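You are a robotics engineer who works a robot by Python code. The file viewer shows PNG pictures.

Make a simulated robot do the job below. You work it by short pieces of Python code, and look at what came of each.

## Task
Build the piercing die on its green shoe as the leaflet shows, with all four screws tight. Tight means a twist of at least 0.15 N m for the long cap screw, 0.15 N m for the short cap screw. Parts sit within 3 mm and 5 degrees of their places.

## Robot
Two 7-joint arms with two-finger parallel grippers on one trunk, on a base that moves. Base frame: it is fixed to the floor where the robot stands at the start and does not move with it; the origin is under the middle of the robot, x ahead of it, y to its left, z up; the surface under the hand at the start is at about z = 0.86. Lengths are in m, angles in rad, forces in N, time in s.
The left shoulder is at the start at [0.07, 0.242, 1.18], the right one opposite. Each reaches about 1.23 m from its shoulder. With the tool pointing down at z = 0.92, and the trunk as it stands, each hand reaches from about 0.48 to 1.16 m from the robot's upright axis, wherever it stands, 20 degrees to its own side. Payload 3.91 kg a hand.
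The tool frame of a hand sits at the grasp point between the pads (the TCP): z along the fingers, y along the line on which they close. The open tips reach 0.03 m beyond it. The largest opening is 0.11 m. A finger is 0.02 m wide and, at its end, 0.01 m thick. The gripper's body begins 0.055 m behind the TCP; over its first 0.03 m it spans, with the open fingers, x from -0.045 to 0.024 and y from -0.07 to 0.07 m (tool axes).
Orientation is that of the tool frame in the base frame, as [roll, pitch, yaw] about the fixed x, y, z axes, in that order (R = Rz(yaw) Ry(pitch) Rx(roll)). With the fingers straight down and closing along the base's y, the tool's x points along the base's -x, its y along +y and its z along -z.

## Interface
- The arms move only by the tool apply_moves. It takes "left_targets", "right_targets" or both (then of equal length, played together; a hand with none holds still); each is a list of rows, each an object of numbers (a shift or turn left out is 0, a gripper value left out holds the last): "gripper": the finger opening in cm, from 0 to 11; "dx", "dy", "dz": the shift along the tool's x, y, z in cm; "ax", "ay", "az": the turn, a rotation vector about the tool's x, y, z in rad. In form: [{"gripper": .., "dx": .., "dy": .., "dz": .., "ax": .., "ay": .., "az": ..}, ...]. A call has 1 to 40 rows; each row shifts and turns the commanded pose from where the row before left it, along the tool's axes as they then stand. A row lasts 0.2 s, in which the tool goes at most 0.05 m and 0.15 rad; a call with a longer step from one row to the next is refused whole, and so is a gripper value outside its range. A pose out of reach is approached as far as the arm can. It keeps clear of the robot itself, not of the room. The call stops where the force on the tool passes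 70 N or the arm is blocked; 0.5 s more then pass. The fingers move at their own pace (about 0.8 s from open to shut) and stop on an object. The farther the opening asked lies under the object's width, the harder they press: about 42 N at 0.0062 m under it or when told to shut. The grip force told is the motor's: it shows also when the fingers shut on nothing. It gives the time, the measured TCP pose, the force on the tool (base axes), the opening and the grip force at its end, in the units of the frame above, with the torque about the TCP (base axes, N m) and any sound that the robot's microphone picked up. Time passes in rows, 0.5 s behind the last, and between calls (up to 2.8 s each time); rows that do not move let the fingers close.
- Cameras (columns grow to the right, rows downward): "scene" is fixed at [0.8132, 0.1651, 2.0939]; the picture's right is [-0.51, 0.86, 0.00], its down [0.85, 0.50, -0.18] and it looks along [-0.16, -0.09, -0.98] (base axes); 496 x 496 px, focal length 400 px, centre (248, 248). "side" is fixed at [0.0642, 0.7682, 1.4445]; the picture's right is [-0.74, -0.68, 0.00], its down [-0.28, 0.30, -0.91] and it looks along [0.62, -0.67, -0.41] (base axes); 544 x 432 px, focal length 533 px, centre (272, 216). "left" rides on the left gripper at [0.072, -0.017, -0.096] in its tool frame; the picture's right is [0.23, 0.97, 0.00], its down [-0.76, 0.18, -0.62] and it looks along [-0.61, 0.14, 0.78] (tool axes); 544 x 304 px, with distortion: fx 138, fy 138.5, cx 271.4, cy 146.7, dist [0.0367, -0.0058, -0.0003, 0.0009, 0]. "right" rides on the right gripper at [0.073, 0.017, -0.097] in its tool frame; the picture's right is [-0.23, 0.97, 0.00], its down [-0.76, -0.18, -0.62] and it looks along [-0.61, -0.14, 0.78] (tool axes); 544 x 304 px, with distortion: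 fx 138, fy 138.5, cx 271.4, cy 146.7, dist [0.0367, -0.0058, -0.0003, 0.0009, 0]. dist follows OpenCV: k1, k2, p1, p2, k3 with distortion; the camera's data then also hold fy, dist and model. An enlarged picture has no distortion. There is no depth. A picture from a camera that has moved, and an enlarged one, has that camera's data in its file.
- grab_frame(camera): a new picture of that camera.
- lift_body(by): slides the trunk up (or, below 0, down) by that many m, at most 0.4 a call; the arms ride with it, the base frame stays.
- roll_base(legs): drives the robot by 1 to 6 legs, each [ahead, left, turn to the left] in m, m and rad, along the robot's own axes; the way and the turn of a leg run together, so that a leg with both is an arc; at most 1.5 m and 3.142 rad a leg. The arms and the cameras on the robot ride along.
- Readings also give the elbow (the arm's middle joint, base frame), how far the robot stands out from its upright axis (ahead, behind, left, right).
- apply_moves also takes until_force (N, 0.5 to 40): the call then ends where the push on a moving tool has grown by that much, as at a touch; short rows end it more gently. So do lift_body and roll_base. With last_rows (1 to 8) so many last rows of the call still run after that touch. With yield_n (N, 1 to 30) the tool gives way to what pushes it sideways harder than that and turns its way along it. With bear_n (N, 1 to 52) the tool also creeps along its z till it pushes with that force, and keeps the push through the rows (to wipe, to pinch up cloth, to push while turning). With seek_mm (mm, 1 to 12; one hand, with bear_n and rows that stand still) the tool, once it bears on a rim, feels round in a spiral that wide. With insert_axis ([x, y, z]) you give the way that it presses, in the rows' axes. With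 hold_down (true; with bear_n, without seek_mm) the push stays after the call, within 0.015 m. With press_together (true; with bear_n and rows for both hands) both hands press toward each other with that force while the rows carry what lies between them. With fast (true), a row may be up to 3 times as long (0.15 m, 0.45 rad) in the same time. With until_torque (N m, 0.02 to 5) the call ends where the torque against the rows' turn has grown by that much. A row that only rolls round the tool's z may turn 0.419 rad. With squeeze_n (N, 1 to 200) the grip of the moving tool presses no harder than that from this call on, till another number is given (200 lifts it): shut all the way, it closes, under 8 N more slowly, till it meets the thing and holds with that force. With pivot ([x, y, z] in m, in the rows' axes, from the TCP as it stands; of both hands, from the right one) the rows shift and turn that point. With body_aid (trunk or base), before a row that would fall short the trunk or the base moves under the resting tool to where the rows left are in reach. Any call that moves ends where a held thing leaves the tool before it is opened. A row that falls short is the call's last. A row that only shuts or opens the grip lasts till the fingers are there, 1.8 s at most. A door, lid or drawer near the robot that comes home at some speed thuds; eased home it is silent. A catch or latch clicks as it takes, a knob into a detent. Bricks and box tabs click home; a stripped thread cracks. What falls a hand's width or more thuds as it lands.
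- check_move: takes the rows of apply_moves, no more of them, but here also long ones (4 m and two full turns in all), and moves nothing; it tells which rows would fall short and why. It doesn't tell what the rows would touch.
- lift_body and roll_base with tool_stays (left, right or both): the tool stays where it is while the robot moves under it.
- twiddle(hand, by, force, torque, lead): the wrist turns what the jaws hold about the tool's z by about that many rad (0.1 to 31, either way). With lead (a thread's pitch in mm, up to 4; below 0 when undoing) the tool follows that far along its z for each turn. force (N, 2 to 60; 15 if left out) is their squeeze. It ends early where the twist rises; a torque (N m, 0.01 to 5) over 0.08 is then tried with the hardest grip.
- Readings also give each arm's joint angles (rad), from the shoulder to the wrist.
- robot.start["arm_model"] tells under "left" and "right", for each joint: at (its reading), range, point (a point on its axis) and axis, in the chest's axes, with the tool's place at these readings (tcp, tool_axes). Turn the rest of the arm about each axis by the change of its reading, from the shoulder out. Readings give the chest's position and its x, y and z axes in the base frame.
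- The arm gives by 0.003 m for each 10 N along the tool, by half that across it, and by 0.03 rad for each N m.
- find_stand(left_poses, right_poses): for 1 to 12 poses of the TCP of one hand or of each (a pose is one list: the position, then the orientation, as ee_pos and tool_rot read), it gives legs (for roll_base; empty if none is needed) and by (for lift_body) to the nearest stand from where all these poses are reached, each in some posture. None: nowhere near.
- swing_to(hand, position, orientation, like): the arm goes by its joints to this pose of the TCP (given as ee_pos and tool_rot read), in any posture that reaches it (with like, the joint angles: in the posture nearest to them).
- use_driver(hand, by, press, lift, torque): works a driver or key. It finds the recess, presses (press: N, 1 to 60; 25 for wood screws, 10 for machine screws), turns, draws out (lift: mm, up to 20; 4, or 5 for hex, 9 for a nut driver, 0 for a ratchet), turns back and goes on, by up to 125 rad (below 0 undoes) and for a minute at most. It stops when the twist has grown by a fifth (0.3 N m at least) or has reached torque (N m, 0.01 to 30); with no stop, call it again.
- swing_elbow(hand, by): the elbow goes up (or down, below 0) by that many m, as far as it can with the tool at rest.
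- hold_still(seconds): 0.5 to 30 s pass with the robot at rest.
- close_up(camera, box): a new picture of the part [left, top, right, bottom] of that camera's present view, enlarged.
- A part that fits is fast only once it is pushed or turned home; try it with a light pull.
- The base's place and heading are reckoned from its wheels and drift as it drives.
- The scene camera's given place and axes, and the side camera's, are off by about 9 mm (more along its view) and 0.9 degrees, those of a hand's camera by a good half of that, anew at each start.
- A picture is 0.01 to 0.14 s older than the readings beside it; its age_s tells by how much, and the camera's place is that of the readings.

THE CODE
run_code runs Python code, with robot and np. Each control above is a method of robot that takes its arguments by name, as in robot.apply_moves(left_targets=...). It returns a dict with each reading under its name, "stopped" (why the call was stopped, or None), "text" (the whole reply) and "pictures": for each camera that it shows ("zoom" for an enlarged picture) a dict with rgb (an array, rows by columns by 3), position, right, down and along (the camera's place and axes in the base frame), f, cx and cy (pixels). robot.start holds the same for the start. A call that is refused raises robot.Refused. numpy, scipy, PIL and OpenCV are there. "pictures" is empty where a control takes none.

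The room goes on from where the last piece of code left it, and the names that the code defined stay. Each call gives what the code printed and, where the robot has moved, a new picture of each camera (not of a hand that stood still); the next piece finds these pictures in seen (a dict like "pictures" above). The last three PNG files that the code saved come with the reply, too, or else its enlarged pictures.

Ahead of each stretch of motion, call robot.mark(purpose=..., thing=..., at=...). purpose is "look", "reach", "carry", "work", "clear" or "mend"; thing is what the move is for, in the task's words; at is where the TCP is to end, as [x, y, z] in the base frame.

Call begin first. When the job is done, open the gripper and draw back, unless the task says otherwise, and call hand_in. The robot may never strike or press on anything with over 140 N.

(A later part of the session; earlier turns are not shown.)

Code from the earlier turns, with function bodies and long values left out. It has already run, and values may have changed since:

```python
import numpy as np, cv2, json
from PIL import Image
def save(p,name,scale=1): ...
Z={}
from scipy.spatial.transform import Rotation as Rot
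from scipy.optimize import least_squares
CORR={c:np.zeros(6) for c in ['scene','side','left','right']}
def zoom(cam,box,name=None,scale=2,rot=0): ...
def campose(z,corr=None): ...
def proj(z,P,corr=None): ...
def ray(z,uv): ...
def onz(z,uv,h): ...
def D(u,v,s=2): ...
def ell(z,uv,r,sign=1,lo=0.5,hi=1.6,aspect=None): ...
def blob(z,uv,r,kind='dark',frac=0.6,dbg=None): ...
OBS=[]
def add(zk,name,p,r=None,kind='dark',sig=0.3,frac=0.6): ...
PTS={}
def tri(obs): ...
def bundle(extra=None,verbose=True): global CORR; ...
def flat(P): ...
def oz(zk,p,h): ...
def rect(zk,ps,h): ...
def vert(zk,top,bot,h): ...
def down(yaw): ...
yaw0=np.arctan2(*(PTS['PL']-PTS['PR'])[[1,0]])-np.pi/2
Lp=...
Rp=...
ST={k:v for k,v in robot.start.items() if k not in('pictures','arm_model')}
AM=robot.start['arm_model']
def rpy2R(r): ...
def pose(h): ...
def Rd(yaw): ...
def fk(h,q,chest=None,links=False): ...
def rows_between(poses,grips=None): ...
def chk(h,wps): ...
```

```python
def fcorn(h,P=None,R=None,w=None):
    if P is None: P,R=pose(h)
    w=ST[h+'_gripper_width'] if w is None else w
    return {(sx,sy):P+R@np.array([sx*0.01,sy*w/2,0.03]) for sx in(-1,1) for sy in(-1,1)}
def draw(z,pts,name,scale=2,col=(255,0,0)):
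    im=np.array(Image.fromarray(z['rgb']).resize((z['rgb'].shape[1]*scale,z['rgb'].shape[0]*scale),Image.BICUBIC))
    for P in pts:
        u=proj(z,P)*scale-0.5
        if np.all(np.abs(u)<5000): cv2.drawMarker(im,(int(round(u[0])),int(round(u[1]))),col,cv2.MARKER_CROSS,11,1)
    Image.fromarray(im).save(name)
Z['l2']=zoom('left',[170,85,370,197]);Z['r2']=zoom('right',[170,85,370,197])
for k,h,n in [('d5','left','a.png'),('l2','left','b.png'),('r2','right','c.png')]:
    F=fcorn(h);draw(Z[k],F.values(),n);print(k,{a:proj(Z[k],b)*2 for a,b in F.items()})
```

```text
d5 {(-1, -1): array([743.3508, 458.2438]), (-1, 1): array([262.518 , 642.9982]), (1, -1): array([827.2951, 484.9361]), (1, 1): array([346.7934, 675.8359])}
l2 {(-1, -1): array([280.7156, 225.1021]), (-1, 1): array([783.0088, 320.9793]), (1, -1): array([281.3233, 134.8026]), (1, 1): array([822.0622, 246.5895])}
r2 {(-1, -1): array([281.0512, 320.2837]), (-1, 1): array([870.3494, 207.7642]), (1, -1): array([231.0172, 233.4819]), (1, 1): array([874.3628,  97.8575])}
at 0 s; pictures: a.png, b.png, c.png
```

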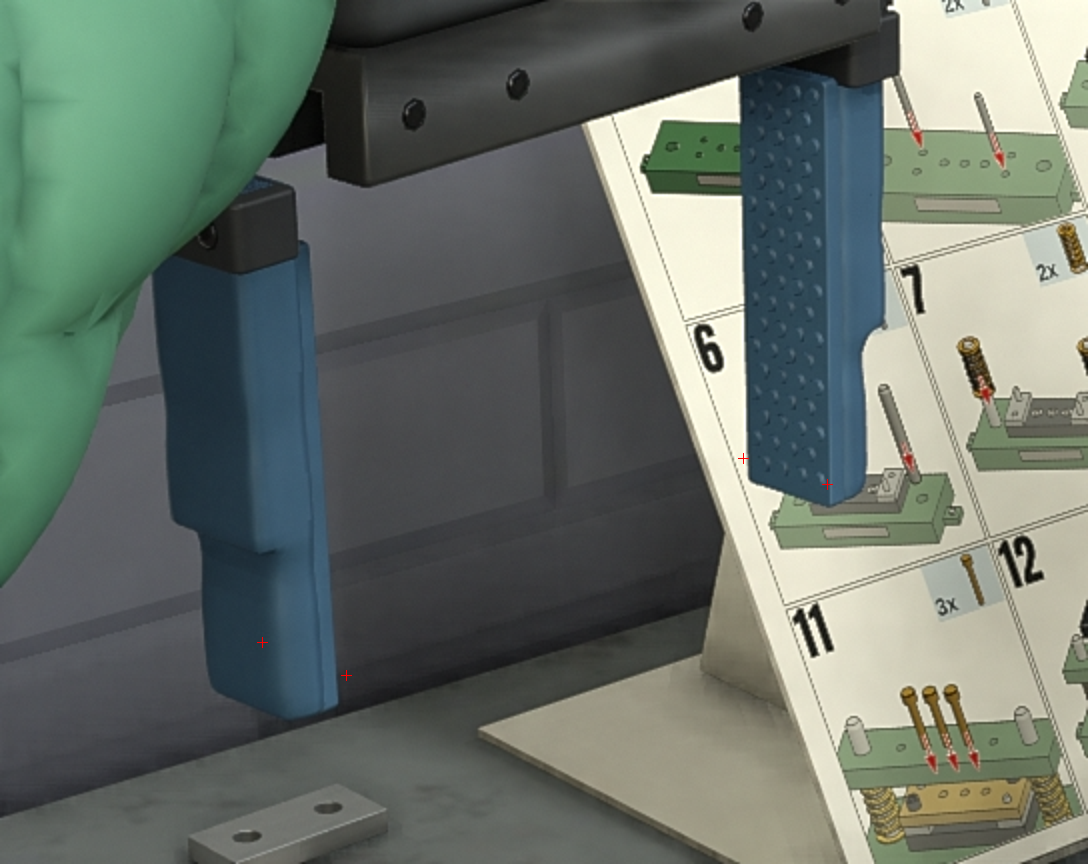

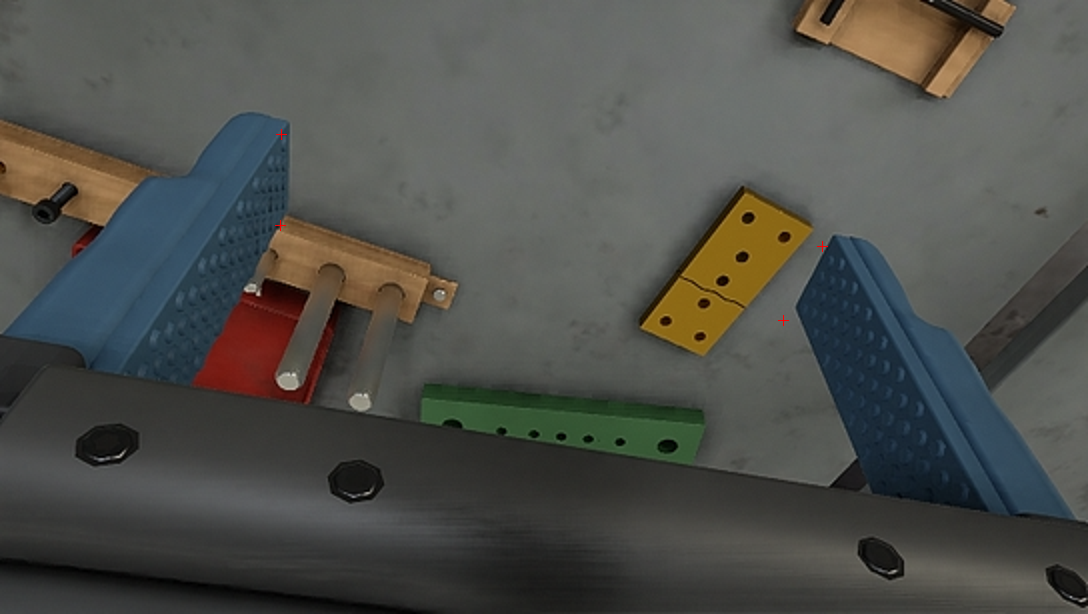

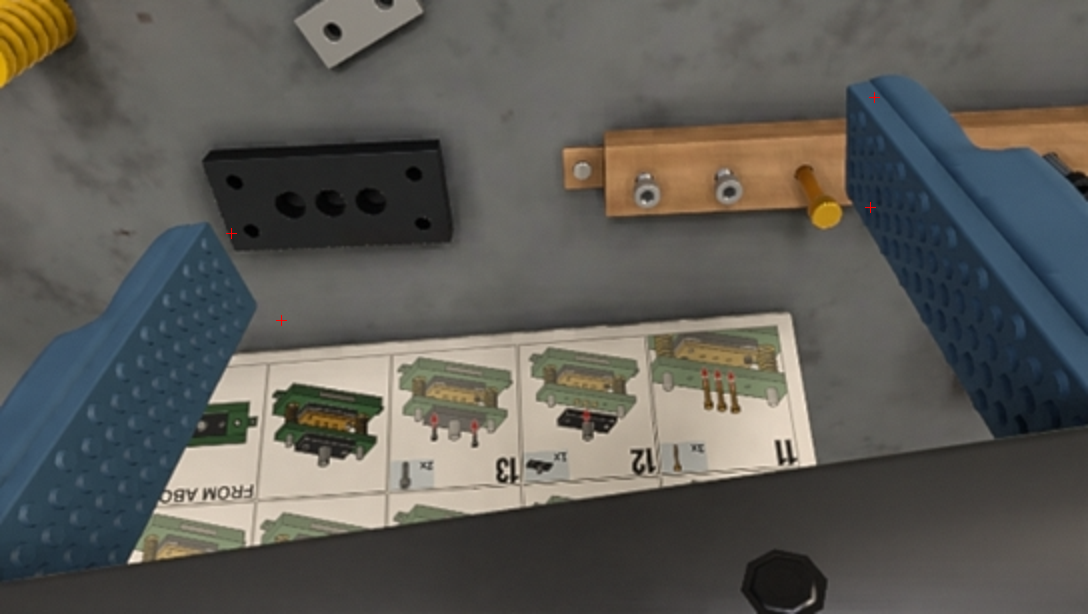

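```python
TOBS=[] # (z, P, R, w, sx, sy, uv, sig)
def addtip(z,h,d,sig=1.0):
    P,R=pose(h)
    for (sx,sy),p in d.items(): TOBS.append((z,P,R,ST[h+'_gripper_width'],sx,sy,D(*p),sig))
addtip(Z['l2'],'left',{(1,-1):(289,121),(-1,-1):(289,211),(1,1):(838,236),(-1,1):(797,305)})
addtip(Z['r2'],'right',{(1,-1):(208,223),(-1,-1):(258,305),(1,1):(848,86),(-1,1):(847,195)})
addtip(Z['d5'],'left',{(-1,-1):(750,480),(1,-1):(831,507),(1,1):(338,711)},sig=3)
FG=np.array([0.03,0.01,0.0])
POSEERR={}
def bundle(extra=None,verbose=True,show=None):
    global CORR,FG
    names=sorted({o[1] for o in OBS});names=[n for n in names if len({id(o[0]) for o in OBS if o[1]==n})>1]
    cams=list(CORR);ix={n:i for i,n in enumerate(names)}
    groups={}
    for o in OBS:
        if o[1] in ix: groups.setdefault(id(o[0]),[]).append(o)
    G=[(g[0][0],np.array([ix[o[1]] for o in g]),np.array([o[2] for o in g]),np.array([o[3] for o in g])) for g in groups.values()]
    key=lambda z:(z['cam'],)+tuple(np.round(z['position'],4))
    keys=sorted({key(g[0]) for g in G if g[0]['cam'] in('left','right')});kx={k:i for i,k in enumerate(keys)}
    n0=27+6*len(keys)
    x0=np.concatenate([np.concatenate([CORR[c] for c in cams]),FG,np.zeros(6*len(keys))]+[PTS[n] if n in PTS else tri([(o[0],o[2]) for o in OBS if o[1]==n]) for n in names])
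    def f(x):
        corr={c:x[6*i:6*i+6] for i,c in enumerate(cams)};P=x[n0:].reshape(-1,3);E=x[27:n0].reshape(-1,6);res=[]
        for z,i,uv,s in G:
            cc=corr
            if z['cam'] in('left','right'): cc={z['cam']:corr[z['cam']]+E[kx[key(z)]]}
            res.append(((proj(z,P[i],cc)-uv)/s[:,None]).ravel())
        for z,p,R,w,sx,sy,uv,s in TOBS: res.append((proj(z,p+R@np.array([sx*x[25],sy*(w/2+x[26]),x[24]]),corr)-uv)/s)
        res.append((x[24:27]-[0.03,0.01,0])/[0.002,0.001,0.001])
        res.append((E/([PS[0]]*3+[PS[1]]*3)).ravel())
        for c in cams:
            k=1 if c in('scene','side') else .6
            res.append(corr[c][:3]/(0.012*k));res.append(corr[c][3:]/(np.array([0.006,0.006,0.02])*k))
        if extra: res.append(np.array(extra({n:P[i] for n,i in ix.items()})))
        return np.concatenate(res)
    s=least_squares(f,x0,loss='soft_l1',f_scale=2,x_scale=0.001,max_nfev=30)
    x=s.x;CORR={c:x[6*i:6*i+6] for i,c in enumerate(cams)};FG=x[24:27]
    cov=np.linalg.inv(s.jac.T@s.jac);sd=np.sqrt(np.diag(cov))
    for n,i in ix.items(): PTS[n]=x[n0+3*i:n0+3+3*i]
    for k,i in kx.items(): POSEERR[k]=x[27+6*i:33+6*i]
    if verbose:
        print('rms',np.sqrt(np.mean(s.fun**2)),'FG',FG,sd[24:27])
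        for i,c in enumerate(cams): print(c,CORR[c],sd[6*i:6*i+6])
        for k in keys: print(k[0],np.array(k[1:]),POSEERR[k]*1000)
        for n,i in ix.items():
            if show is None or n in show: print(n,PTS[n],sd[n0+3*i:n0+3+3*i],[round(float(np.linalg.norm(proj(o[0],PTS[n])-o[2])),1) for o in OBS if o[1]==n])
PS=[0.002,0.001]
bundle(flat,show=['PL','PR','hLf','hRn','hRf','dw1','dw2','pl1','bt1','bt2','gA1','gB1','k2','y2','shN'])
print([np.round(proj(z,p+R@np.array([sx*FG[1],sy*(w/2+FG[2]),FG[0]]))-uv,1) for z,p,R,w,sx,sy,uv,s in TOBS])
print(np.linalg.norm(PTS['PL']-PTS['PR']),np.linalg.norm(PTS['hLf']-PTS['hRf']))
```

```text
rms 0.4031297131589235 FG [0.0308 0.0097 0.0007] [0.0018 0.0002 0.0005]
scene [-0.0154  0.0177 -0.0059  0.0021 -0.0015  0.0038] [0.0027 0.0027 0.0021 0.0032 0.0032 0.0034]
side [ 0.0071 -0.0023  0.0099 -0.0023 -0.004   0.015 ] [0.0017 0.0019 0.0011 0.0016 0.0021 0.003 ]
left [-0.0028 -0.004   0.0059 -0.0031  0.0022 -0.0142] [0.003  0.0024 0.0022 0.0005 0.0012 0.0019]
right [-0.0102  0.0011 -0.0056  0.0055 -0.      0.0116] [0.0037 0.0027 0.0021 0.0005 0.0012 0.0018]
left [0.4971 0.2811 1.2927] [-0.0071 -0.0894 -0.3637 -0.0953  0.1778 -0.3028]
right [ 0.5392 -0.1737  1.2474] [-0.5716 -0.173   0.4441  0.0375  0.0464  0.1474]
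PL [0.5583 0.1286 0.8872] [0.001  0.0008 0.002 ] [0.1, 0.2, 0.0]
PR [ 0.5291 -0.0423  0.8872] [0.0011 0.0009 0.0021] [0.1, 0.5, 0.0]
bt1 [ 0.6437 -0.0045  0.8734] [0.0011 0.0009 0.0022] [0.0, 0.5, 0.7, 0.9]
bt2 [ 0.4402 -0.4474  0.8735] [0.0017 0.0021 0.0022] [0.5, 0.9]
dw1 [0.7883 0.1149 0.9191] [0.0012 0.0011 0.0022] [0.3, 0.3]
dw2 [0.7955 0.155  0.9191] [0.0012 0.0011 0.0022] [0.1, 0.1]
gA1 [ 0.6369 -0.299   0.8671] [0.0014 0.0014 0.0022] [0.1, 0.1, 0.2]
gB1 [ 1.03   -0.0388  0.867 ] [0.0016 0.0014 0.0022] [0.1, 0.1]
hLf [0.5665 0.0878 0.8872] [0.001  0.0008 0.002 ] [0.0, 0.3, 0.0]
hRf [ 0.5504 -0.0065  0.8873] [0.0011 0.0009 0.0021] [0.1, 0.4, 0.0, 0.8]
hRn [ 0.5209 -0.0015  0.8872] [0.0011 0.0008 0.002 ] [0.0, 0.5, 0.0]
k2 [ 0.719  -0.3338  0.8733] [0.0015 0.0016 0.0023] [0.7, 0.6, 0.6]
pl1 [0.8026 0.1948 0.9877] [0.0011 0.0011 0.0021] [0.1, 0.1]
shN [ 0.5995 -0.5738  0.8772] [0.0018 0.0023 0.0024] [0.1, 0.1, 0.1]
y2 [ 0.5125 -0.1909  0.8692] [0.0013 0.0012 0.0021] [0.0, 0.1, 0.4]
[array([ 0.4, -0.1]), array([-0.2, -0.6]), array([-0.7, -0.4]), array([0.3, 1.6]), array([ 0.1, -0.1]), array([0., 1.]), array([0.1, 0.2]), array([-0.2, -1. ]), array([-0.4,  0.6]), array([0.5, 0.4]), array([-0.2, -2.1])]
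0.17343538261867347 0.09561355625248126
at 0 s; pictures: none, as the robot has not moved
```

```python
LOG=[]
def upd(r,quiet=False,h=None):
    for k,v in r.items():
        if k not in('pictures',): ST[k]=v
    LOG.append({k:v for k,v in r.items() if k!='pictures'})
    if not quiet:
        keep=[l for l in r['text'].split('\n') if not any(s in l for s in ['joint angles','elbow','trunk travel','robot x','stands out','chest']) and not (h and l.startswith({'left':'right_','right':'left_'}[h]))]
        print(' | '.join(keep))
    return r
def to6(P,R,yawref=None):
    M=R@Rd(0).T;e=Rot.from_matrix(M).as_euler('xyz');y=e[2]
    if yawref is None: yawref=-0.9
    y=(y-yawref+np.pi)%(2*np.pi)-np.pi+yawref
    return np.array([*P,y,e[0],e[1]])
def from6(v): return v[:3].copy(),rpy2R([v[4],v[5],v[3]])@Rd(0)
def cur6(h): return to6(*pose(h))
def plan(h,wps,v=0.042,w=0.135,blend=0.04,ramp=2.5,n=None,start=None):
    V=[cur6(h) if start is None else start]+[np.array(list(p)+[0]*(6-len(p)),float) for p in wps]
    dense=[V[0]]
    bl=blend if hasattr(blend,'__len__') else [blend]*len(V)
    for i in range(1,len(V)-1):
        a,b,c=V[i-1],V[i],V[i+1];la=np.linalg.norm((b-a)[:3])+1e-9;lc=np.linalg.norm((c-b)[:3])+1e-9
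        fa=min(bl[i-1]/la,0.5 if i>1 else 0.9);fc=min(bl[i-1]/lc,0.5 if i<len(V)-2 else 0.9)
        A=b+(a-b)*fa;C=b+(c-b)*fc
        for t in np.linspace(0,1,25): dense.append((1-t)**2*A+2*t*(1-t)*b+t*t*C)
    dense.append(V[-1]);dense=np.array(dense);d=np.diff(dense,axis=0)
    s=np.r_[0,np.cumsum(np.maximum(np.linalg.norm(d[:,:3],axis=1)/v,np.linalg.norm(d[:,3:],axis=1)/w)+1e-9)]
    def prof(N):
        t=np.arange(N)+.5;r=min(ramp,N/2);return np.sin(np.pi/2*np.clip(np.minimum(t,N-t)/r,0,1))
    N=n or 2
    while n is None and (prof(N).max()/prof(N).sum()*s[-1]>1): N+=1
    u=np.r_[0,np.cumsum(prof(N))];u=u/u[-1]*s[-1]
    return np.stack([np.interp(u,s,dense[:,k]) for k in range(6)],1)
def mkrows(T,grip=None,grow=0):
    rows=rows_between([from6(t) for t in T])
    if grip is not None: rows[min(grow,len(rows)-1)]['gripper']=float(grip)
    return rows
def go(h,wps,grip=None,grow=0,tail=None,quiet=False,v=0.042,w=0.135,blend=0.04,n=None,check=True,ramp=2.5,**kw):
    T=plan(h,wps,v,w,blend,n=n,ramp=ramp);rows=mkrows(T,grip,grow)+(tail or [])
    assert len(rows)<=40,len(rows)
    if check and len(rows)>5:
        c=robot.check_move(**{h+'_targets':rows})['text']
        if 'every row is in reach' not in c: raise Exception(c)
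    r=upd(robot.apply_moves(**{h+'_targets':rows},**kw),quiet,h)
    if not quiet: print('  rows',len(rows),'err',np.round((cur6(h)-T[-1])*1000,1))
    return r
def look(cam,P,half,name=None,marks=(),scale=2):
    """enlarged picture round world point P; half = half width in px of the full picture"""
    z0=robot.grab_frame(camera=cam)['pictures'][cam];z0['cam']=cam
    H,W=z0['rgb'].shape[:2];u=proj(z0,P);hy=half*H/W
    u=np.clip(u,[half,hy],[W-half,H-hy])
    z=zoom(cam,[u[0]-half,u[1]-hy,u[0]+half,u[1]+hy])
    if name: draw(z,marks,name,scale)
    return z
yaw0=np.arctan2(*(PTS['PL']-PTS['PR'])[[1,0]])-np.pi/2;YW=yaw0-np.pi/2
p=PTS['dw1']
robot.mark(purpose='reach',thing='first dowel',at=[p[0],p[1],0.936])
go('right',[[0.74,-0.02,1.09,YW*0.8],[p[0],p[1],1.03,YW],[p[0],p[1],0.975,YW]],grip=2.4,blend=0.06)
z=look('right',p,100,'a.png',[PTS[k] for k in ['dw1','dw2','ls1','ls2','pu1','pu2','pu3']]+list(fcorn('right').values()))
```

```text
t: 4.7 | right_ee_pos: [0.7875, 0.1115, 0.978] | right_tool_rot: [-3.141, -0.002, 1.402] | right_contact_force: [0.2, 0.8, 1.4] | right_moment: [0.0, 0.01, -0.01] | right_gripper_width: 0.0236 | right_grip_force: 0.1 | right joints allow a turn about the tool's z of: [3.142, -2.793]
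  rows 17 err [-0.8 -3.4  3.  -0.  -0.6  2. ]
at 5 s; pictures: scene, right, side, a.png
```

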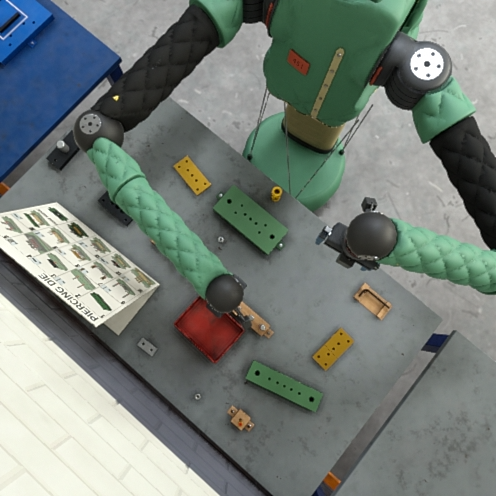

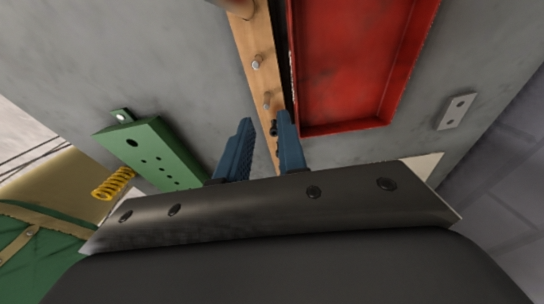

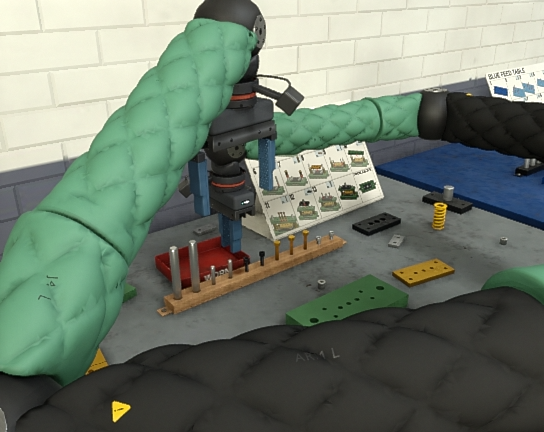

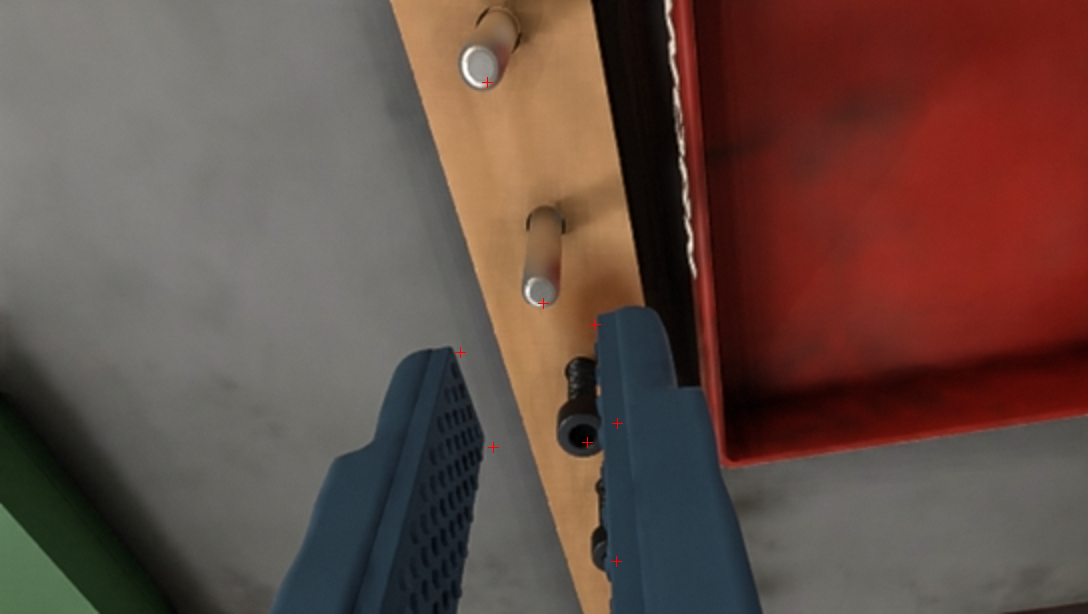

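```python
print(z['position'],seen['right']['position'])
print(ST['text'])
r=upd(robot.hold_still(seconds=0.5));print(r['text'])
for h in ['left','right']:
    z0=robot.grab_frame(camera=h)['pictures'][h];P,R=pose(h);print(h,R.T@(z0['position']-P),R.T@np.stack([z0['right'],z0['down'],z0['along']],1))
    z0=robot.start['pictures'][h];P=np.array(robot.start[h+'_ee_pos']);R=rpy2R(robot.start[h+'_tool_rot']);print(h,R.T@(z0['position']-P))
Z['r3']=z
Z['r4']=zoom('right',[80,95,220,205],'b.png')
Z['r5']=zoom('right',[400,80,500,140],'c.png')
```

```text
[0.8163 0.1816 1.0759] [0.8163 0.1816 1.0759]
t: 4.7
left_ee_pos: [0.5687, 0.2976, 1.1984]
left_tool_rot: [-3.14, -0.002, 3.141]
left_contact_force: [0.0, -0.2, 0.0]
left_moment: [-0.02, 0.01, -0.01]
left_gripper_width: 0.11
left_grip_force: 0.0
left_joint angles: [1.45, 1.056, -0.949, 2.218, 1.841, -2.012, 1.203]
left_elbow: [0.3641, 0.6955, 1.172]
right_ee_pos: [0.7875, 0.1115, 0.978]
right_tool_rot: [-3.141, -0.002, 1.402]
right_contact_force: [0.2, 0.8, 1.4]
right_moment: [0.0, 0.01, -0.01]
right_gripper_width: 0.0236
right_grip_force: 0.1
right_joint angles: [1.538, 0.288, -1.546, 1.571, -1.609, 1.58, -0.119]
right_elbow: [0.599, -0.3595, 1.1681]
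right joints allow a turn about the tool's z of: [3.142, -2.793]
trunk travel left (down, up): [-0.625, 0.315]
robot x, y, heading: [-0.0016, 0.0006, -0.005]
stands out: [0.847, 0.27, 0.795, 0.432]
chest position: [0.0114, 0.0036, 1.1857]
chest axes: [[1.0, 0.0, -0.0097], [0.0, 1.0, -0.003], [0.0097, 0.003, 0.9999]]
t: 5.2 | left_ee_pos: [0.5689, 0.2977, 1.1983] | left_tool_rot: [-3.14, -0.002, 3.141] | left_contact_force: [0.1, -0.3, -0.6] | left_mean force: [0.09, -0.04, -0.02] | left_moment: [-0.02, 0.02, 0.0] | left_gripper_width: 0.11 | left_grip_force: 0.0 | right_ee_pos: [0.7876, 0.1116, 0.978] | right_tool_rot: [-3.141, -0.002, 1.402] | right_contact_force: [-0.4, 1.0, -1.0] | right_mean force: [0.12, -0.31, 0.46] | right_moment: [0.0, 0.0, 0.0] | right_gripper_width: 0.0236 | right_grip_force: 0.1
t: 5.2
left_ee_pos: [0.5689, 0.2977, 1.1983]
left_tool_rot: [-3.14, -0.002, 3.141]
left_contact_force: [0.1, -0.3, -0.6]
left_mean force: [0.09, -0.04, -0.02]
left_moment: [-0.02, 0.02, 0.0]
left_gripper_width: 0.11
left_grip_force: 0.0
left_joint angles: [1.45, 1.056, -0.949, 2.218, 1.841, -2.012, 1.203]
left_elbow: [0.3641, 0.6955, 1.172]
right_ee_pos: [0.7876, 0.1116, 0.978]
right_tool_rot: [-3.141, -0.002, 1.402]
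right_contact_force: [-0.4, 1.0, -1.0]
right_mean force: [0.12, -0.31, 0.46]
right_moment: [0.0, 0.0, 0.0]
right_gripper_width: 0.0236
right_grip_force: 0.1
right_joint angles: [1.538, 0.288, -1.546, 1.571, -1.609, 1.58, -0.12]
right_elbow: [0.5992, -0.3597, 1.1736]
trunk travel left (down, up): [-0.631, 0.309]
robot x, y, heading: [-0.0016, 0.0006, -0.005]
stands out: [0.847, 0.27, 0.795, 0.432]
chest position: [0.0115, 0.0036, 1.1857]
chest axes: [[1.0, 0.0, -0.0098], [0.0, 1.0, -0.0031], [0.0098, 0.0031, 0.9999]]
left [ 0.0721 -0.0165 -0.0946] [[ 0.2284 -0.7614 -0.6067]
 [ 0.9736  0.1785  0.1425]
 [-0.0003 -0.6232  0.7821]]
left [ 0.0712 -0.0155 -0.0944]
right [ 0.0741  0.0166 -0.0977] [[-0.2272 -0.7618 -0.6067]
 [ 0.9739 -0.177  -0.1424]
 [ 0.0011 -0.6231  0.7821]]
right [ 0.0731  0.017  -0.0976]
at 5 s; pictures: scene, side, b.png, c.png
```

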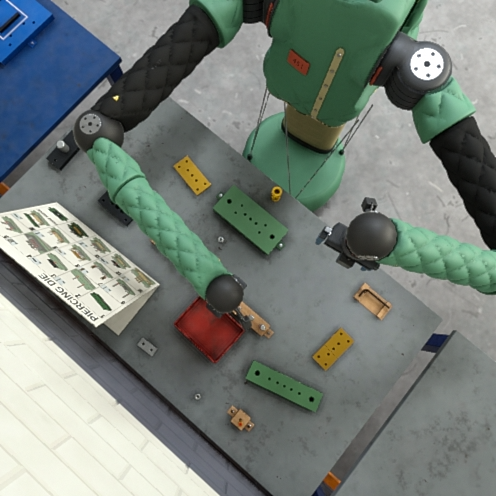

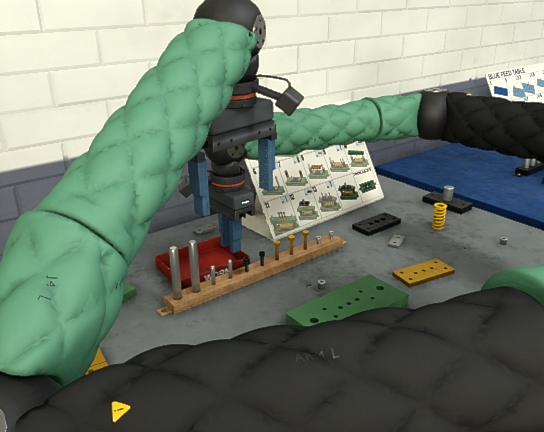

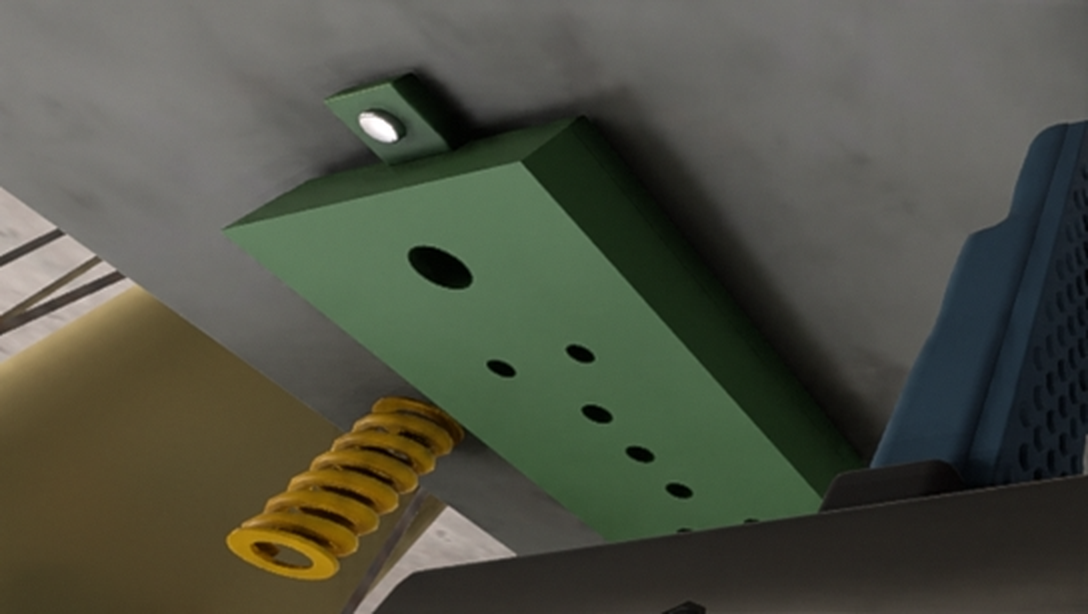

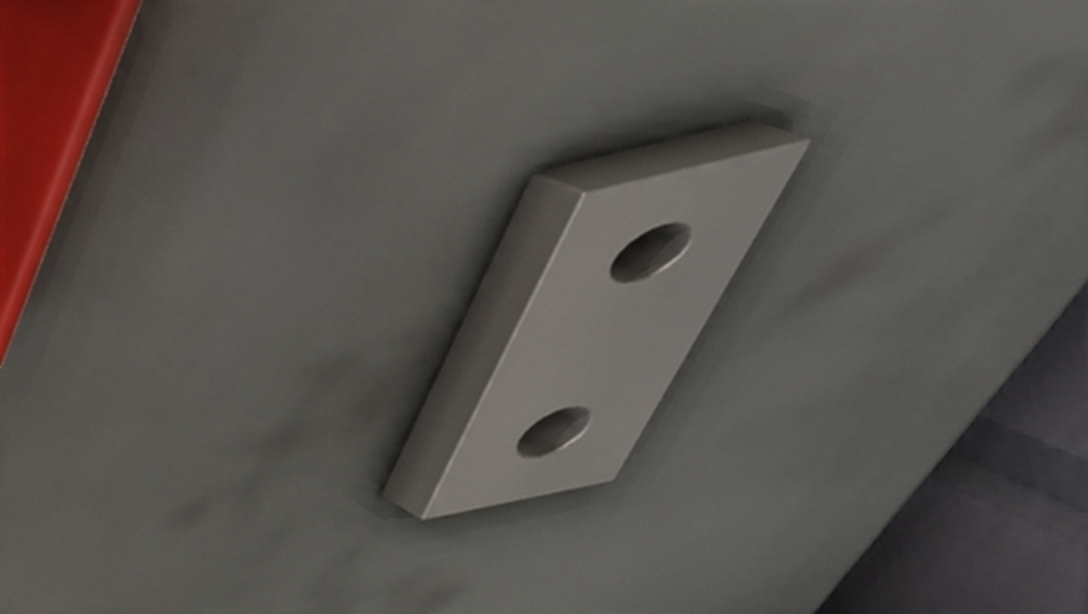

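```python
def orth(M): U,_,Vt=np.linalg.svd(np.array(M));return U@Vt
MNT={'left':(np.array([0.0725,-0.017,-0.0965]),orth([[0.2278,-0.7616,-0.6067],[0.9737,0.178,0.1424],[0,-0.6232,0.7821]])),
     'right':(np.array([0.0725,0.017,-0.0965]),orth([[-0.2278,-0.7616,-0.6067],[0.9737,-0.178,-0.1424],[0,-0.6232,0.7821]]))}
def toolof(z,h=None):
    h=h or z['cam'];Rc=orth(np.stack([z['right'],z['down'],z['along']],1));R=Rc@MNT[h][1].T
    return np.array(z['position'])-R@MNT[h][0],R
def pose_read(h): return np.array(ST[h+'_ee_pos'],float),rpy2R(ST[h+'_tool_rot'])
def pose(h): return toolof(robot.grab_frame(camera=h)['pictures'][h],h)
for i,t in enumerate(TOBS):
    P,R=toolof(Z['l2'] if t[0]['cam']!='right' else Z['r2']);TOBS[i]=(t[0],P,R)+t[3:]
for nm,p,r in [('PL',(440,267),33),('hLf',(580,353),15),('hLn',(500,368),15),('c3',(596,413),16),('c2',(640,454),15),('c1',(678,490),14)]: add('r4',nm,p,r)
add('r4','sp2',(282,555));add('s1','sp2',(765,211))
add('r5','gB2',(650,252),45,sig=1,frac=.75);add('r5','gB1',(553,432),40,sig=1,frac=.75)
add('r3','dw1',(540,291));add('r3','dw2',(481,65));add('r3','ls2',(581,433))
addtip(Z['r3'],'right',{(1,-1):(452,347),(-1,-1):(485,441),(1,1):(597,315)})
Z['d6']=look('side',pose('right')[0]+[0,0,-0.02],45,'a.png',fcorn('right').values())
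bundle(flat,show=['PL','PR','hLf','hRn','hRf','dw1','dw2','pl1','bt1','bt2','gA1','gB1','k2','y2','shN','sp2'])
print(cur6('right'),to6(*pose_read('right')))
draw(Z['r3'],[PTS[k] for k in ['dw1','dw2','ls1','ls2']]+list(fcorn('right').values()),'b.png')
```

```text
rms 0.43336510265238987 FG [0.0306 0.0097 0.0007] [0.0017 0.0001 0.0002]
scene [-0.016   0.016  -0.0059  0.0055 -0.0008  0.0034] [0.0025 0.0026 0.0018 0.0032 0.0029 0.0033]
side [ 0.0082 -0.0023  0.0098 -0.0038 -0.0021  0.0136] [0.0013 0.0016 0.001  0.0015 0.0019 0.0029]
left [-0.0032 -0.0052  0.0049 -0.002   0.0024 -0.0121] [0.0028 0.0023 0.0021 0.0005 0.0012 0.0016]
right [-0.012   0.0003 -0.0048  0.0054  0.0002  0.0109] [0.0026 0.0022 0.0018 0.0003 0.0011 0.0015]
left [0.4971 0.2811 1.2927] [-0.0042  0.4021  0.1114  0.8637  0.1792 -1.5897]
right [ 0.5392 -0.1737  1.2474] [-0.2259  0.9957 -0.1836  1.4724 -0.5343  0.7552]
right [0.8163 0.1816 1.0759] [-0.1207  0.6531 -0.0783  0.7423  0.192   0.2918]
right [0.8164 0.1817 1.0758] [-0.0537 -0.1416  0.5801  0.2993 -0.4315  1.8526]
PL [0.5586 0.1304 0.8865] [0.0008 0.0006 0.0019] [0.1, 0.8, 0.1, 3.6]
PR [ 0.5295 -0.0407  0.8865] [0.0009 0.0008 0.002 ] [0.0, 1.2, 0.0]
bt1 [ 0.6442 -0.0028  0.8729] [0.0008 0.0008 0.0021] [0.0, 0.5, 1.7, 0.4]
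bt2 [ 0.4406 -0.4461  0.873 ] [0.0015 0.0021 0.0021] [0.6, 3.5]
dw1 [0.789  0.1165 0.9185] [0.0007 0.0007 0.002 ] [0.5, 0.2, 2.0]
dw2 [0.796  0.157  0.9185] [0.0007 0.0007 0.002 ] [0.1, 0.3, 2.8]
gA1 [ 0.6374 -0.2976  0.8667] [0.0011 0.0014 0.0021] [0.1, 0.1, 1.5]
gB1 [ 1.0308 -0.0372  0.8666] [0.0012 0.0011 0.0021] [0.1, 0.1, 6.7]
hLf [0.5669 0.0896 0.8865] [0.0007 0.0006 0.002 ] [0.0, 0.8, 0.0, 2.9]
hRf [ 0.5508 -0.0048  0.8866] [0.0008 0.0008 0.002 ] [0.2, 1.1, 0.0, 1.2]
hRn [0.5213 0.0002 0.8865] [0.0009 0.0008 0.002 ] [0.0, 1.3, 0.0]
k2 [ 0.7196 -0.3324  0.8729] [0.0012 0.0016 0.0021] [0.7, 0.6, 1.4]
pl1 [0.803  0.1968 0.9872] [0.0009 0.0008 0.002 ] [0.1, 0.1]
shN [ 0.6001 -0.5726  0.877 ] [0.0015 0.0023 0.0022] [0.1, 0.1, 2.2]
sp2 [0.4349 0.0736 0.9177] [0.0011 0.0008 0.002 ] [3.9, 0.1]
y2 [ 0.5129 -0.1894  0.8686] [0.001  0.0012 0.002 ] [0.0, 0.1, 1.8]
[ 0.7874  0.1133  0.9792 -1.7389 -0.0014  0.0022] [ 0.7876  0.1116  0.978  -1.7396 -0.0006  0.002 ]
at 5 s; pictures: a.png, b.png
```

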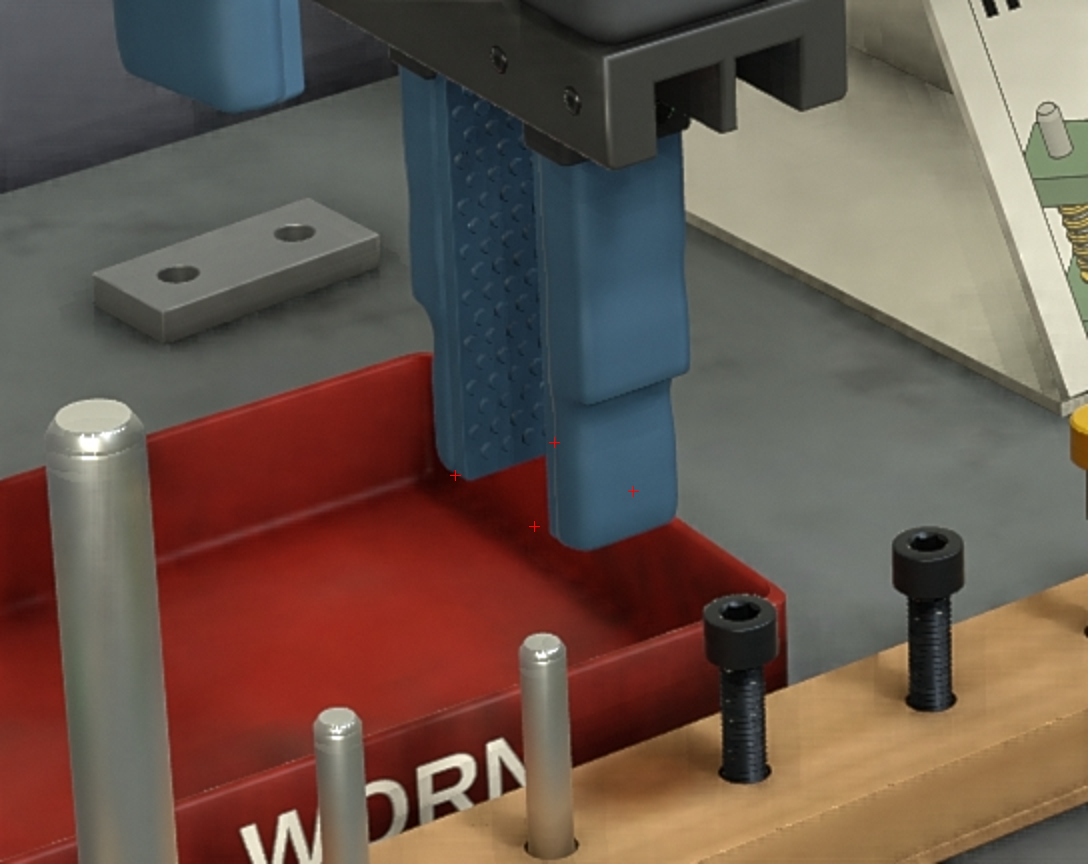

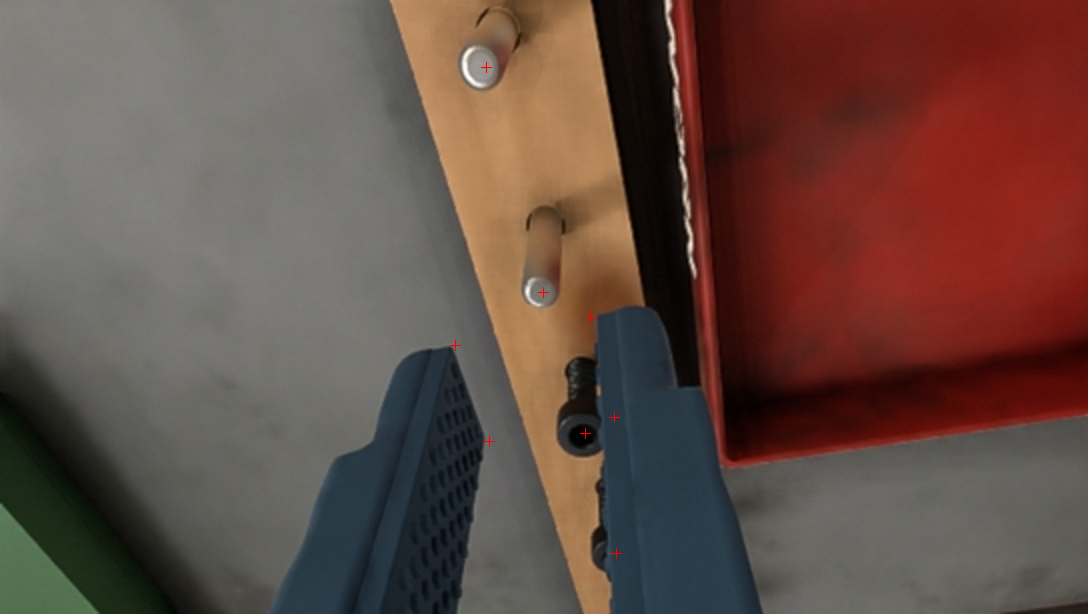

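```python
for c in CORR: CORR[c]=np.r_[CORR[c][:6],0.0]
def campose(z,corr=None):
    c=(corr or CORR)[z['cam']]
    if '_R' not in z: z['_R']=orth(np.stack([z['right'],z['down'],z['along']],1))
    R=z['_R'];return np.array(z['position'])+R@c[3:6], R@Rot.from_rotvec(c[:3]).as_matrix()
def proj(z,P,corr=None):
    p,R=campose(z,corr); q=(np.asarray(P,float)-p)@R;k=1+(corr or CORR)[z['cam']][6]
    x=k*q[...,0]/q[...,2];y=k*q[...,1]/q[...,2]
    if 'dist' in z:
        k1,k2,p1,p2,k3=z['dist'];r2=x*x+y*y;d=1+k1*r2+k2*r2*r2
        x,y=x*d+2*p1*x*y+p2*(r2+2*x*x), y*d+p1*(r2+2*y*y)+2*p2*x*y
    return np.stack([z['f']*x+z['cx'],z.get('fy',z['f'])*y+z['cy']],-1)
def ray(z,uv):
    p,R=campose(z);k=1+CORR[z['cam']][6]; d=R@np.array([(uv[0]-z['cx'])/z['f']/k,(uv[1]-z['cy'])/z.get('fy',z['f'])/k,1]); return p,d/np.linalg.norm(d)
# pose groups: true tool = reported tool shifted by E (world translation, world rotation about the TCP)
PG=[]
def pgid(h,P,R):
    for i,(hh,p,r) in enumerate(PG):
        if hh==h and np.linalg.norm(p-P)<0.0004 and np.abs(r-R).max()<0.002: return i
    PG.append((h,P,R));return len(PG)-1
TH=['left']*4+['right']*4+['left']*3+['right']*3
TOBS=[t+(h,) for t,h in zip(TOBS,TH)]
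def addtip(z,h,d,sig=1.0):
    P,R=toolof(z) if z['cam']==h else pose(h)
    for (sx,sy),p in d.items(): TOBS.append((z,P,R,ST[h+'_gripper_width'],sx,sy,D(*p),sig,h))
addtip(Z['d6'],'right',{(1,1):(467,481),(1,-1):(549,535)},sig=3)
PE={}
def bundle(extra=None,verbose=True,show=(),fs=0.005):
    global CORR,FG
    names=sorted({o[1] for o in OBS});names=[n for n in names if len({id(o[0]) for o in OBS if o[1]==n})>1]
    cams=list(CORR);ix={n:i for i,n in enumerate(names)}
    groups={}
    for o in OBS:
        if o[1] in ix: groups.setdefault(id(o[0]),[]).append(o)
    G=[(g[0][0],np.array([ix[o[1]] for o in g]),np.array([o[2] for o in g]),np.array([o[3] for o in g]),pgid(g[0][0]['cam'],*toolof(g[0][0])) if g[0][0]['cam'] in MNT else None) for g in groups.values()]
    TG=[pgid(t[8],t[1],t[2]) for t in TOBS]
    n0=31+6*len(PG)
    x0=np.concatenate([np.concatenate([CORR[c] for c in cams]),FG]+[PE.get(i,np.zeros(6)) for i in range(len(PG))]+[PTS[n] if n in PTS else tri([(o[0],o[2]) for o in OBS if o[1]==n]) for n in names])
    def f(x,det=False):
        corr={c:x[7*i:7*i+7] for i,c in enumerate(cams)};P=x[n0:].reshape(-1,3);E=x[31:n0].reshape(-1,6);res=[]
        RE=Rot.from_rotvec(E[:,3:]).as_matrix()
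        for z,i,uv,s,k in G:
            Q=P[i]
            if k is not None: Q=(Q-PG[k][1]-E[k,:3])@RE[k]+PG[k][1]
            res.append(((proj(z,Q,corr)-uv)/s[:,None]).ravel())
        for (z,p,R,w,sx,sy,uv,s,h),k in zip(TOBS,TG):
            Q=R@np.array([sx*x[29],sy*(w/2+x[30]),x[28]])
            Q=p+Q if z['cam']==h else p+E[k,:3]+RE[k]@Q
            res.append((proj(z,Q,corr)-uv)/s)
        if det: return res
        res.append((x[28:31]-[0.03,0.01,0])/[0.001,0.001,0.001])
        res.append((E/([PS[1]]*3+[PS[0]]*3)).ravel())
        for c in cams:
            k=1 if c in('scene','side') else .6
            res.append(corr[c][:3]/(0.012*k));res.append(corr[c][3:6]/(np.array([0.006,0.006,0.02])*k));res.append(corr[c][6:]/fs)
        if extra: res.append(np.array(extra({n:P[i] for n,i in ix.items()})))
        return np.concatenate(res)
    s=least_squares(f,x0,loss='soft_l1',f_scale=2,x_scale=0.001,max_nfev=25)
    x=s.x;CORR={c:x[7*i:7*i+7] for i,c in enumerate(cams)};FG=x[28:31]
    sd=np.sqrt(np.diag(np.linalg.inv(s.jac.T@s.jac)))
    for n,i in ix.items(): PTS[n]=x[n0+3*i:n0+3+3*i]
    for i in range(len(PG)): PE[i]=x[31+6*i:37+6*i]
    if verbose:
        print('cost',s.cost,'FG',FG,sd[28:31])
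        for i,c in enumerate(cams): print(c,CORR[c],sd[7*i:7*i+7])
        for i in range(len(PG)): print(PG[i][0],PG[i][1],np.round(PE[i]*1000,1))
        for n in show: print(n,PTS[n],sd[n0+3*ix[n]:n0+3+3*ix[n]])
        res=f(x,True)
        for g,r in zip(G,res):
            r=r.reshape(-1,2);bad=[(names[i],np.round(e,1)) for i,e in zip(g[1],r) if np.linalg.norm(e)>3]
            if bad: print('bad',g[0]['cam'],bad)
        print('tips',[round(float(np.linalg.norm(r)),1) for r in res[len(G):]])
PS=[0.002,0.0012]
bundle(flat,show=['PL','PR','dw1','dw2'],fs=0.0001)
bundle(flat,show=['PL','PR','dw1','dw2'],fs=0.01)
def intool(z,uv,h):
    P,R=toolof(z);return R.T@(onz(z,uv,h)-P)
print(intool(Z['r3'],D(540,291),0.9185),intool(Z['r3'],D(545,222),0.878),onz(Z['r3'],D(540,291),0.9185))
```

```text
cost 35.24358634039093 FG [0.0302 0.0098 0.0009] [0.001  0.0001 0.0002]
scene [-0.0156  0.0159 -0.006   0.0052 -0.001   0.0023 -0.    ] [0.0024 0.0025 0.0021 0.003  0.0029 0.0032 0.0001]
side [ 0.0079 -0.0023  0.0099 -0.0034 -0.0037  0.0133 -0.    ] [0.0014 0.0019 0.0011 0.002  0.0018 0.003  0.0001]
left [-0.0033 -0.0046  0.005  -0.0022  0.0026 -0.0126 -0.    ] [0.0026 0.0024 0.0022 0.0005 0.0008 0.0011 0.0001]
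right [-0.0117 -0.0002 -0.0049  0.0055  0.0005  0.0101 -0.    ] [0.0024 0.002  0.0019 0.0003 0.0007 0.001  0.0001]
left [0.5695 0.2979 1.1961] [-1.   0.2  2.  -0.2  0.1 -0.1]
right [ 0.6117 -0.1909  1.1509] [ 0.6  1.1 -0.6  0.5 -0.6  0.9]
right [0.7874 0.1133 0.9792] [ 0.3 -1.7 -1.2 -0.1  0.4 -1. ]
PL [0.5586 0.1299 0.8878] [0.0009 0.0009 0.0015]
PR [ 0.5295 -0.0412  0.8878] [0.001  0.001  0.0015]
dw1 [0.7889 0.1162 0.9197] [0.0009 0.0009 0.0016]
dw2 [0.796  0.1564 0.9198] [0.0009 0.0009 0.0016]
tips [0.6, 0.3, 1.3, 1.3, 0.6, 1.4, 0.4, 0.6, 0.3, 0.2, 0.4, 0.4, 1.0, 0.2, 0.4, 0.6]
cost 34.510868599802436 FG [0.0302 0.0098 0.0008] [0.001  0.0001 0.0002]
scene [-0.0161  0.0141 -0.0056  0.0075 -0.0014  0.0038 -0.0014] [0.0026 0.003  0.0021 0.0037 0.0032 0.0095 0.0075]
side [ 0.008  -0.0023  0.0098 -0.0034 -0.0036  0.0177 -0.0042] [0.0014 0.0019 0.0011 0.002  0.0018 0.0048 0.0035]
left [-0.0033 -0.005   0.0051 -0.0021  0.0026 -0.0125 -0.0003] [0.0026 0.0025 0.0022 0.0005 0.0008 0.0012 0.003 ]
right [-0.0116 -0.0003 -0.0049  0.0055  0.0005  0.0105 -0.0021] [0.0024 0.0021 0.0019 0.0003 0.0007 0.0012 0.0036]
left [0.5695 0.2979 1.1961] [-1.   0.3  1.9 -0.2  0.  -0.1]
right [ 0.6117 -0.1909  1.1509] [ 0.7  1.  -0.5  0.4 -0.6  0.7]
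right [0.7874 0.1133 0.9792] [ 0.2 -1.7 -1.3 -0.1  0.3 -0.8]
PL [0.5586 0.1299 0.8878] [0.0009 0.0009 0.0015]
PR [ 0.5295 -0.0412  0.8878] [0.001  0.001  0.0015]
dw1 [0.7889 0.1162 0.9197] [0.0009 0.001  0.0016]
dw2 [0.7959 0.1564 0.9197] [0.0009 0.0009 0.0016]
tips [0.5, 0.4, 1.4, 1.2, 0.7, 1.4, 0.4, 0.6, 0.4, 0.1, 0.5, 0.4, 1.0, 0.2, 0.4, 0.7]
[0.0037 0.0004 0.0608] [0.0041 0.0004 0.1013] [0.7882 0.117  0.9185]
at 5 s; pictures: none, as the robot has not moved
```

```python
pose=pose_read
def setpose(z,P,R):
    h=z['cam'];z['position']=P+R@MNT[h][0];z['_R']=R@MNT[h][1];z['right'],z['down'],z['along']=z['_R'].T
def zoom(cam,box,name=None,scale=2,rot=0):
    z=robot.close_up(camera=cam,box=[int(round(b)) for b in box])['pictures']['zoom']; z['cam']=cam
    if cam in MNT: setpose(z,*pose(cam))
    if name: save(np.ascontiguousarray(np.rot90(z['rgb'],rot)),name,scale)
    return z
S0={h:(np.array(robot.start[h+'_ee_pos']),rpy2R(robot.start[h+'_tool_rot'])) for h in MNT}
for k in ['l1','l2']: setpose(Z[k],*S0['left'])
for k in ['r1','r2']: setpose(Z[k],*S0['right'])
for k in ['r3','r4','r5']: setpose(Z[k],*pose('right'))
for i,t in enumerate(TOBS):
    P,R=S0[t[8]] if i<11 else pose('right');TOBS[i]=(t[0],P,R)+t[3:]
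PG.clear();PE.clear();PS=[0.001,0.0004]
def B(show=()): bundle(flat,show=show,fs=0.0001)
B(['PL','PR','hLf','hRn','dw1','dw2','gA1','k2','y2'])
print(intool(Z['r3'],D(540,291),PTS['dw1'][2]),onz(Z['r3'],D(540,291),PTS['dw1'][2]),cur6('right'))
```

```text
cost 34.63484295220158 FG [0.0302 0.0098 0.0008] [0.001  0.0001 0.0002]
scene [-0.0156  0.0166 -0.0067  0.0036 -0.0014  0.0025  0.    ] [0.0023 0.0021 0.0014 0.0026 0.0028 0.0018 0.0001]
side [ 0.0075 -0.0031  0.0097 -0.0019 -0.0041  0.0136 -0.    ] [0.001  0.0013 0.0009 0.0013 0.0014 0.0015 0.0001]
left [-0.0033 -0.0055  0.002  -0.0019  0.0026 -0.0123 -0.    ] [0.0019 0.0015 0.0014 0.0003 0.0007 0.001  0.0001]
right [-0.0129 -0.0003 -0.0054  0.0055  0.0004  0.0104  0.    ] [0.0019 0.0014 0.0014 0.0003 0.0007 0.0009 0.0001]
left [0.5681 0.2966 1.1982] [-0.   0.3  0.  -0.1 -0.   0.2]
right [ 0.6121 -0.1908  1.1497] [ 0.2  0.2  0.2  0.4 -0.4 -0.1]
right [0.7876 0.1116 0.978 ] [-0.1 -0.5 -0.3  0.2  0.4  0.1]
PL [0.5583 0.1289 0.8874] [0.0005 0.0004 0.0011]
PR [ 0.5293 -0.0422  0.8874] [0.0005 0.0004 0.0011]
hLf [0.5666 0.088  0.8875] [0.0004 0.0004 0.0011]
hRn [ 0.5211 -0.0014  0.8875] [0.0005 0.0004 0.0011]
dw1 [0.7887 0.1155 0.9193] [0.0004 0.0005 0.0013]
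dw2 [0.7958 0.1557 0.9194] [0.0004 0.0004 0.0013]
gA1 [ 0.6374 -0.299   0.8675] [0.0007 0.0007 0.0012]
k2 [ 0.7196 -0.3338  0.8736] [0.0009 0.0009 0.0012]
y2 [ 0.5128 -0.1909  0.8695] [0.0006 0.0006 0.0012]
tips [0.6, 0.7, 1.1, 1.7, 0.8, 1.1, 0.4, 0.8, 0.1, 0.3, 0.9, 0.4, 1.0, 0.6, 0.3, 0.4]
[0.0044 0.0006 0.0587] [0.7889 0.1159 0.9193] [ 0.7876  0.1116  0.978  -1.7396 -0.0006  0.002 ]
at 5 s; pictures: none, as the robot has not moved
```

```python
z=zoom('side',[235,55,325,127]);P,R=pose('left')
draw(z,[P+R@MNT['left'][0]]+[P+R@np.array([x,-0.017,zz]) for x in(0.05,0.075,0.1) for zz in(-0.08,-0.07,-0.06)],'a.png')
P,R=pose('right');z=look('side',P+[0,0.03,0.1],60);draw(z,[P+R@MNT['right'][0]]+[P+R@np.array([x,0.017,zz]) for x in(0.05,0.075,0.1) for zz in(-0.08,-0.07,-0.06)],'b.png')
z=look('left',P+[0,0.0,0.05],80,'c.png')
```

```text
at 5 s; pictures: a.png, b.png, c.png
```

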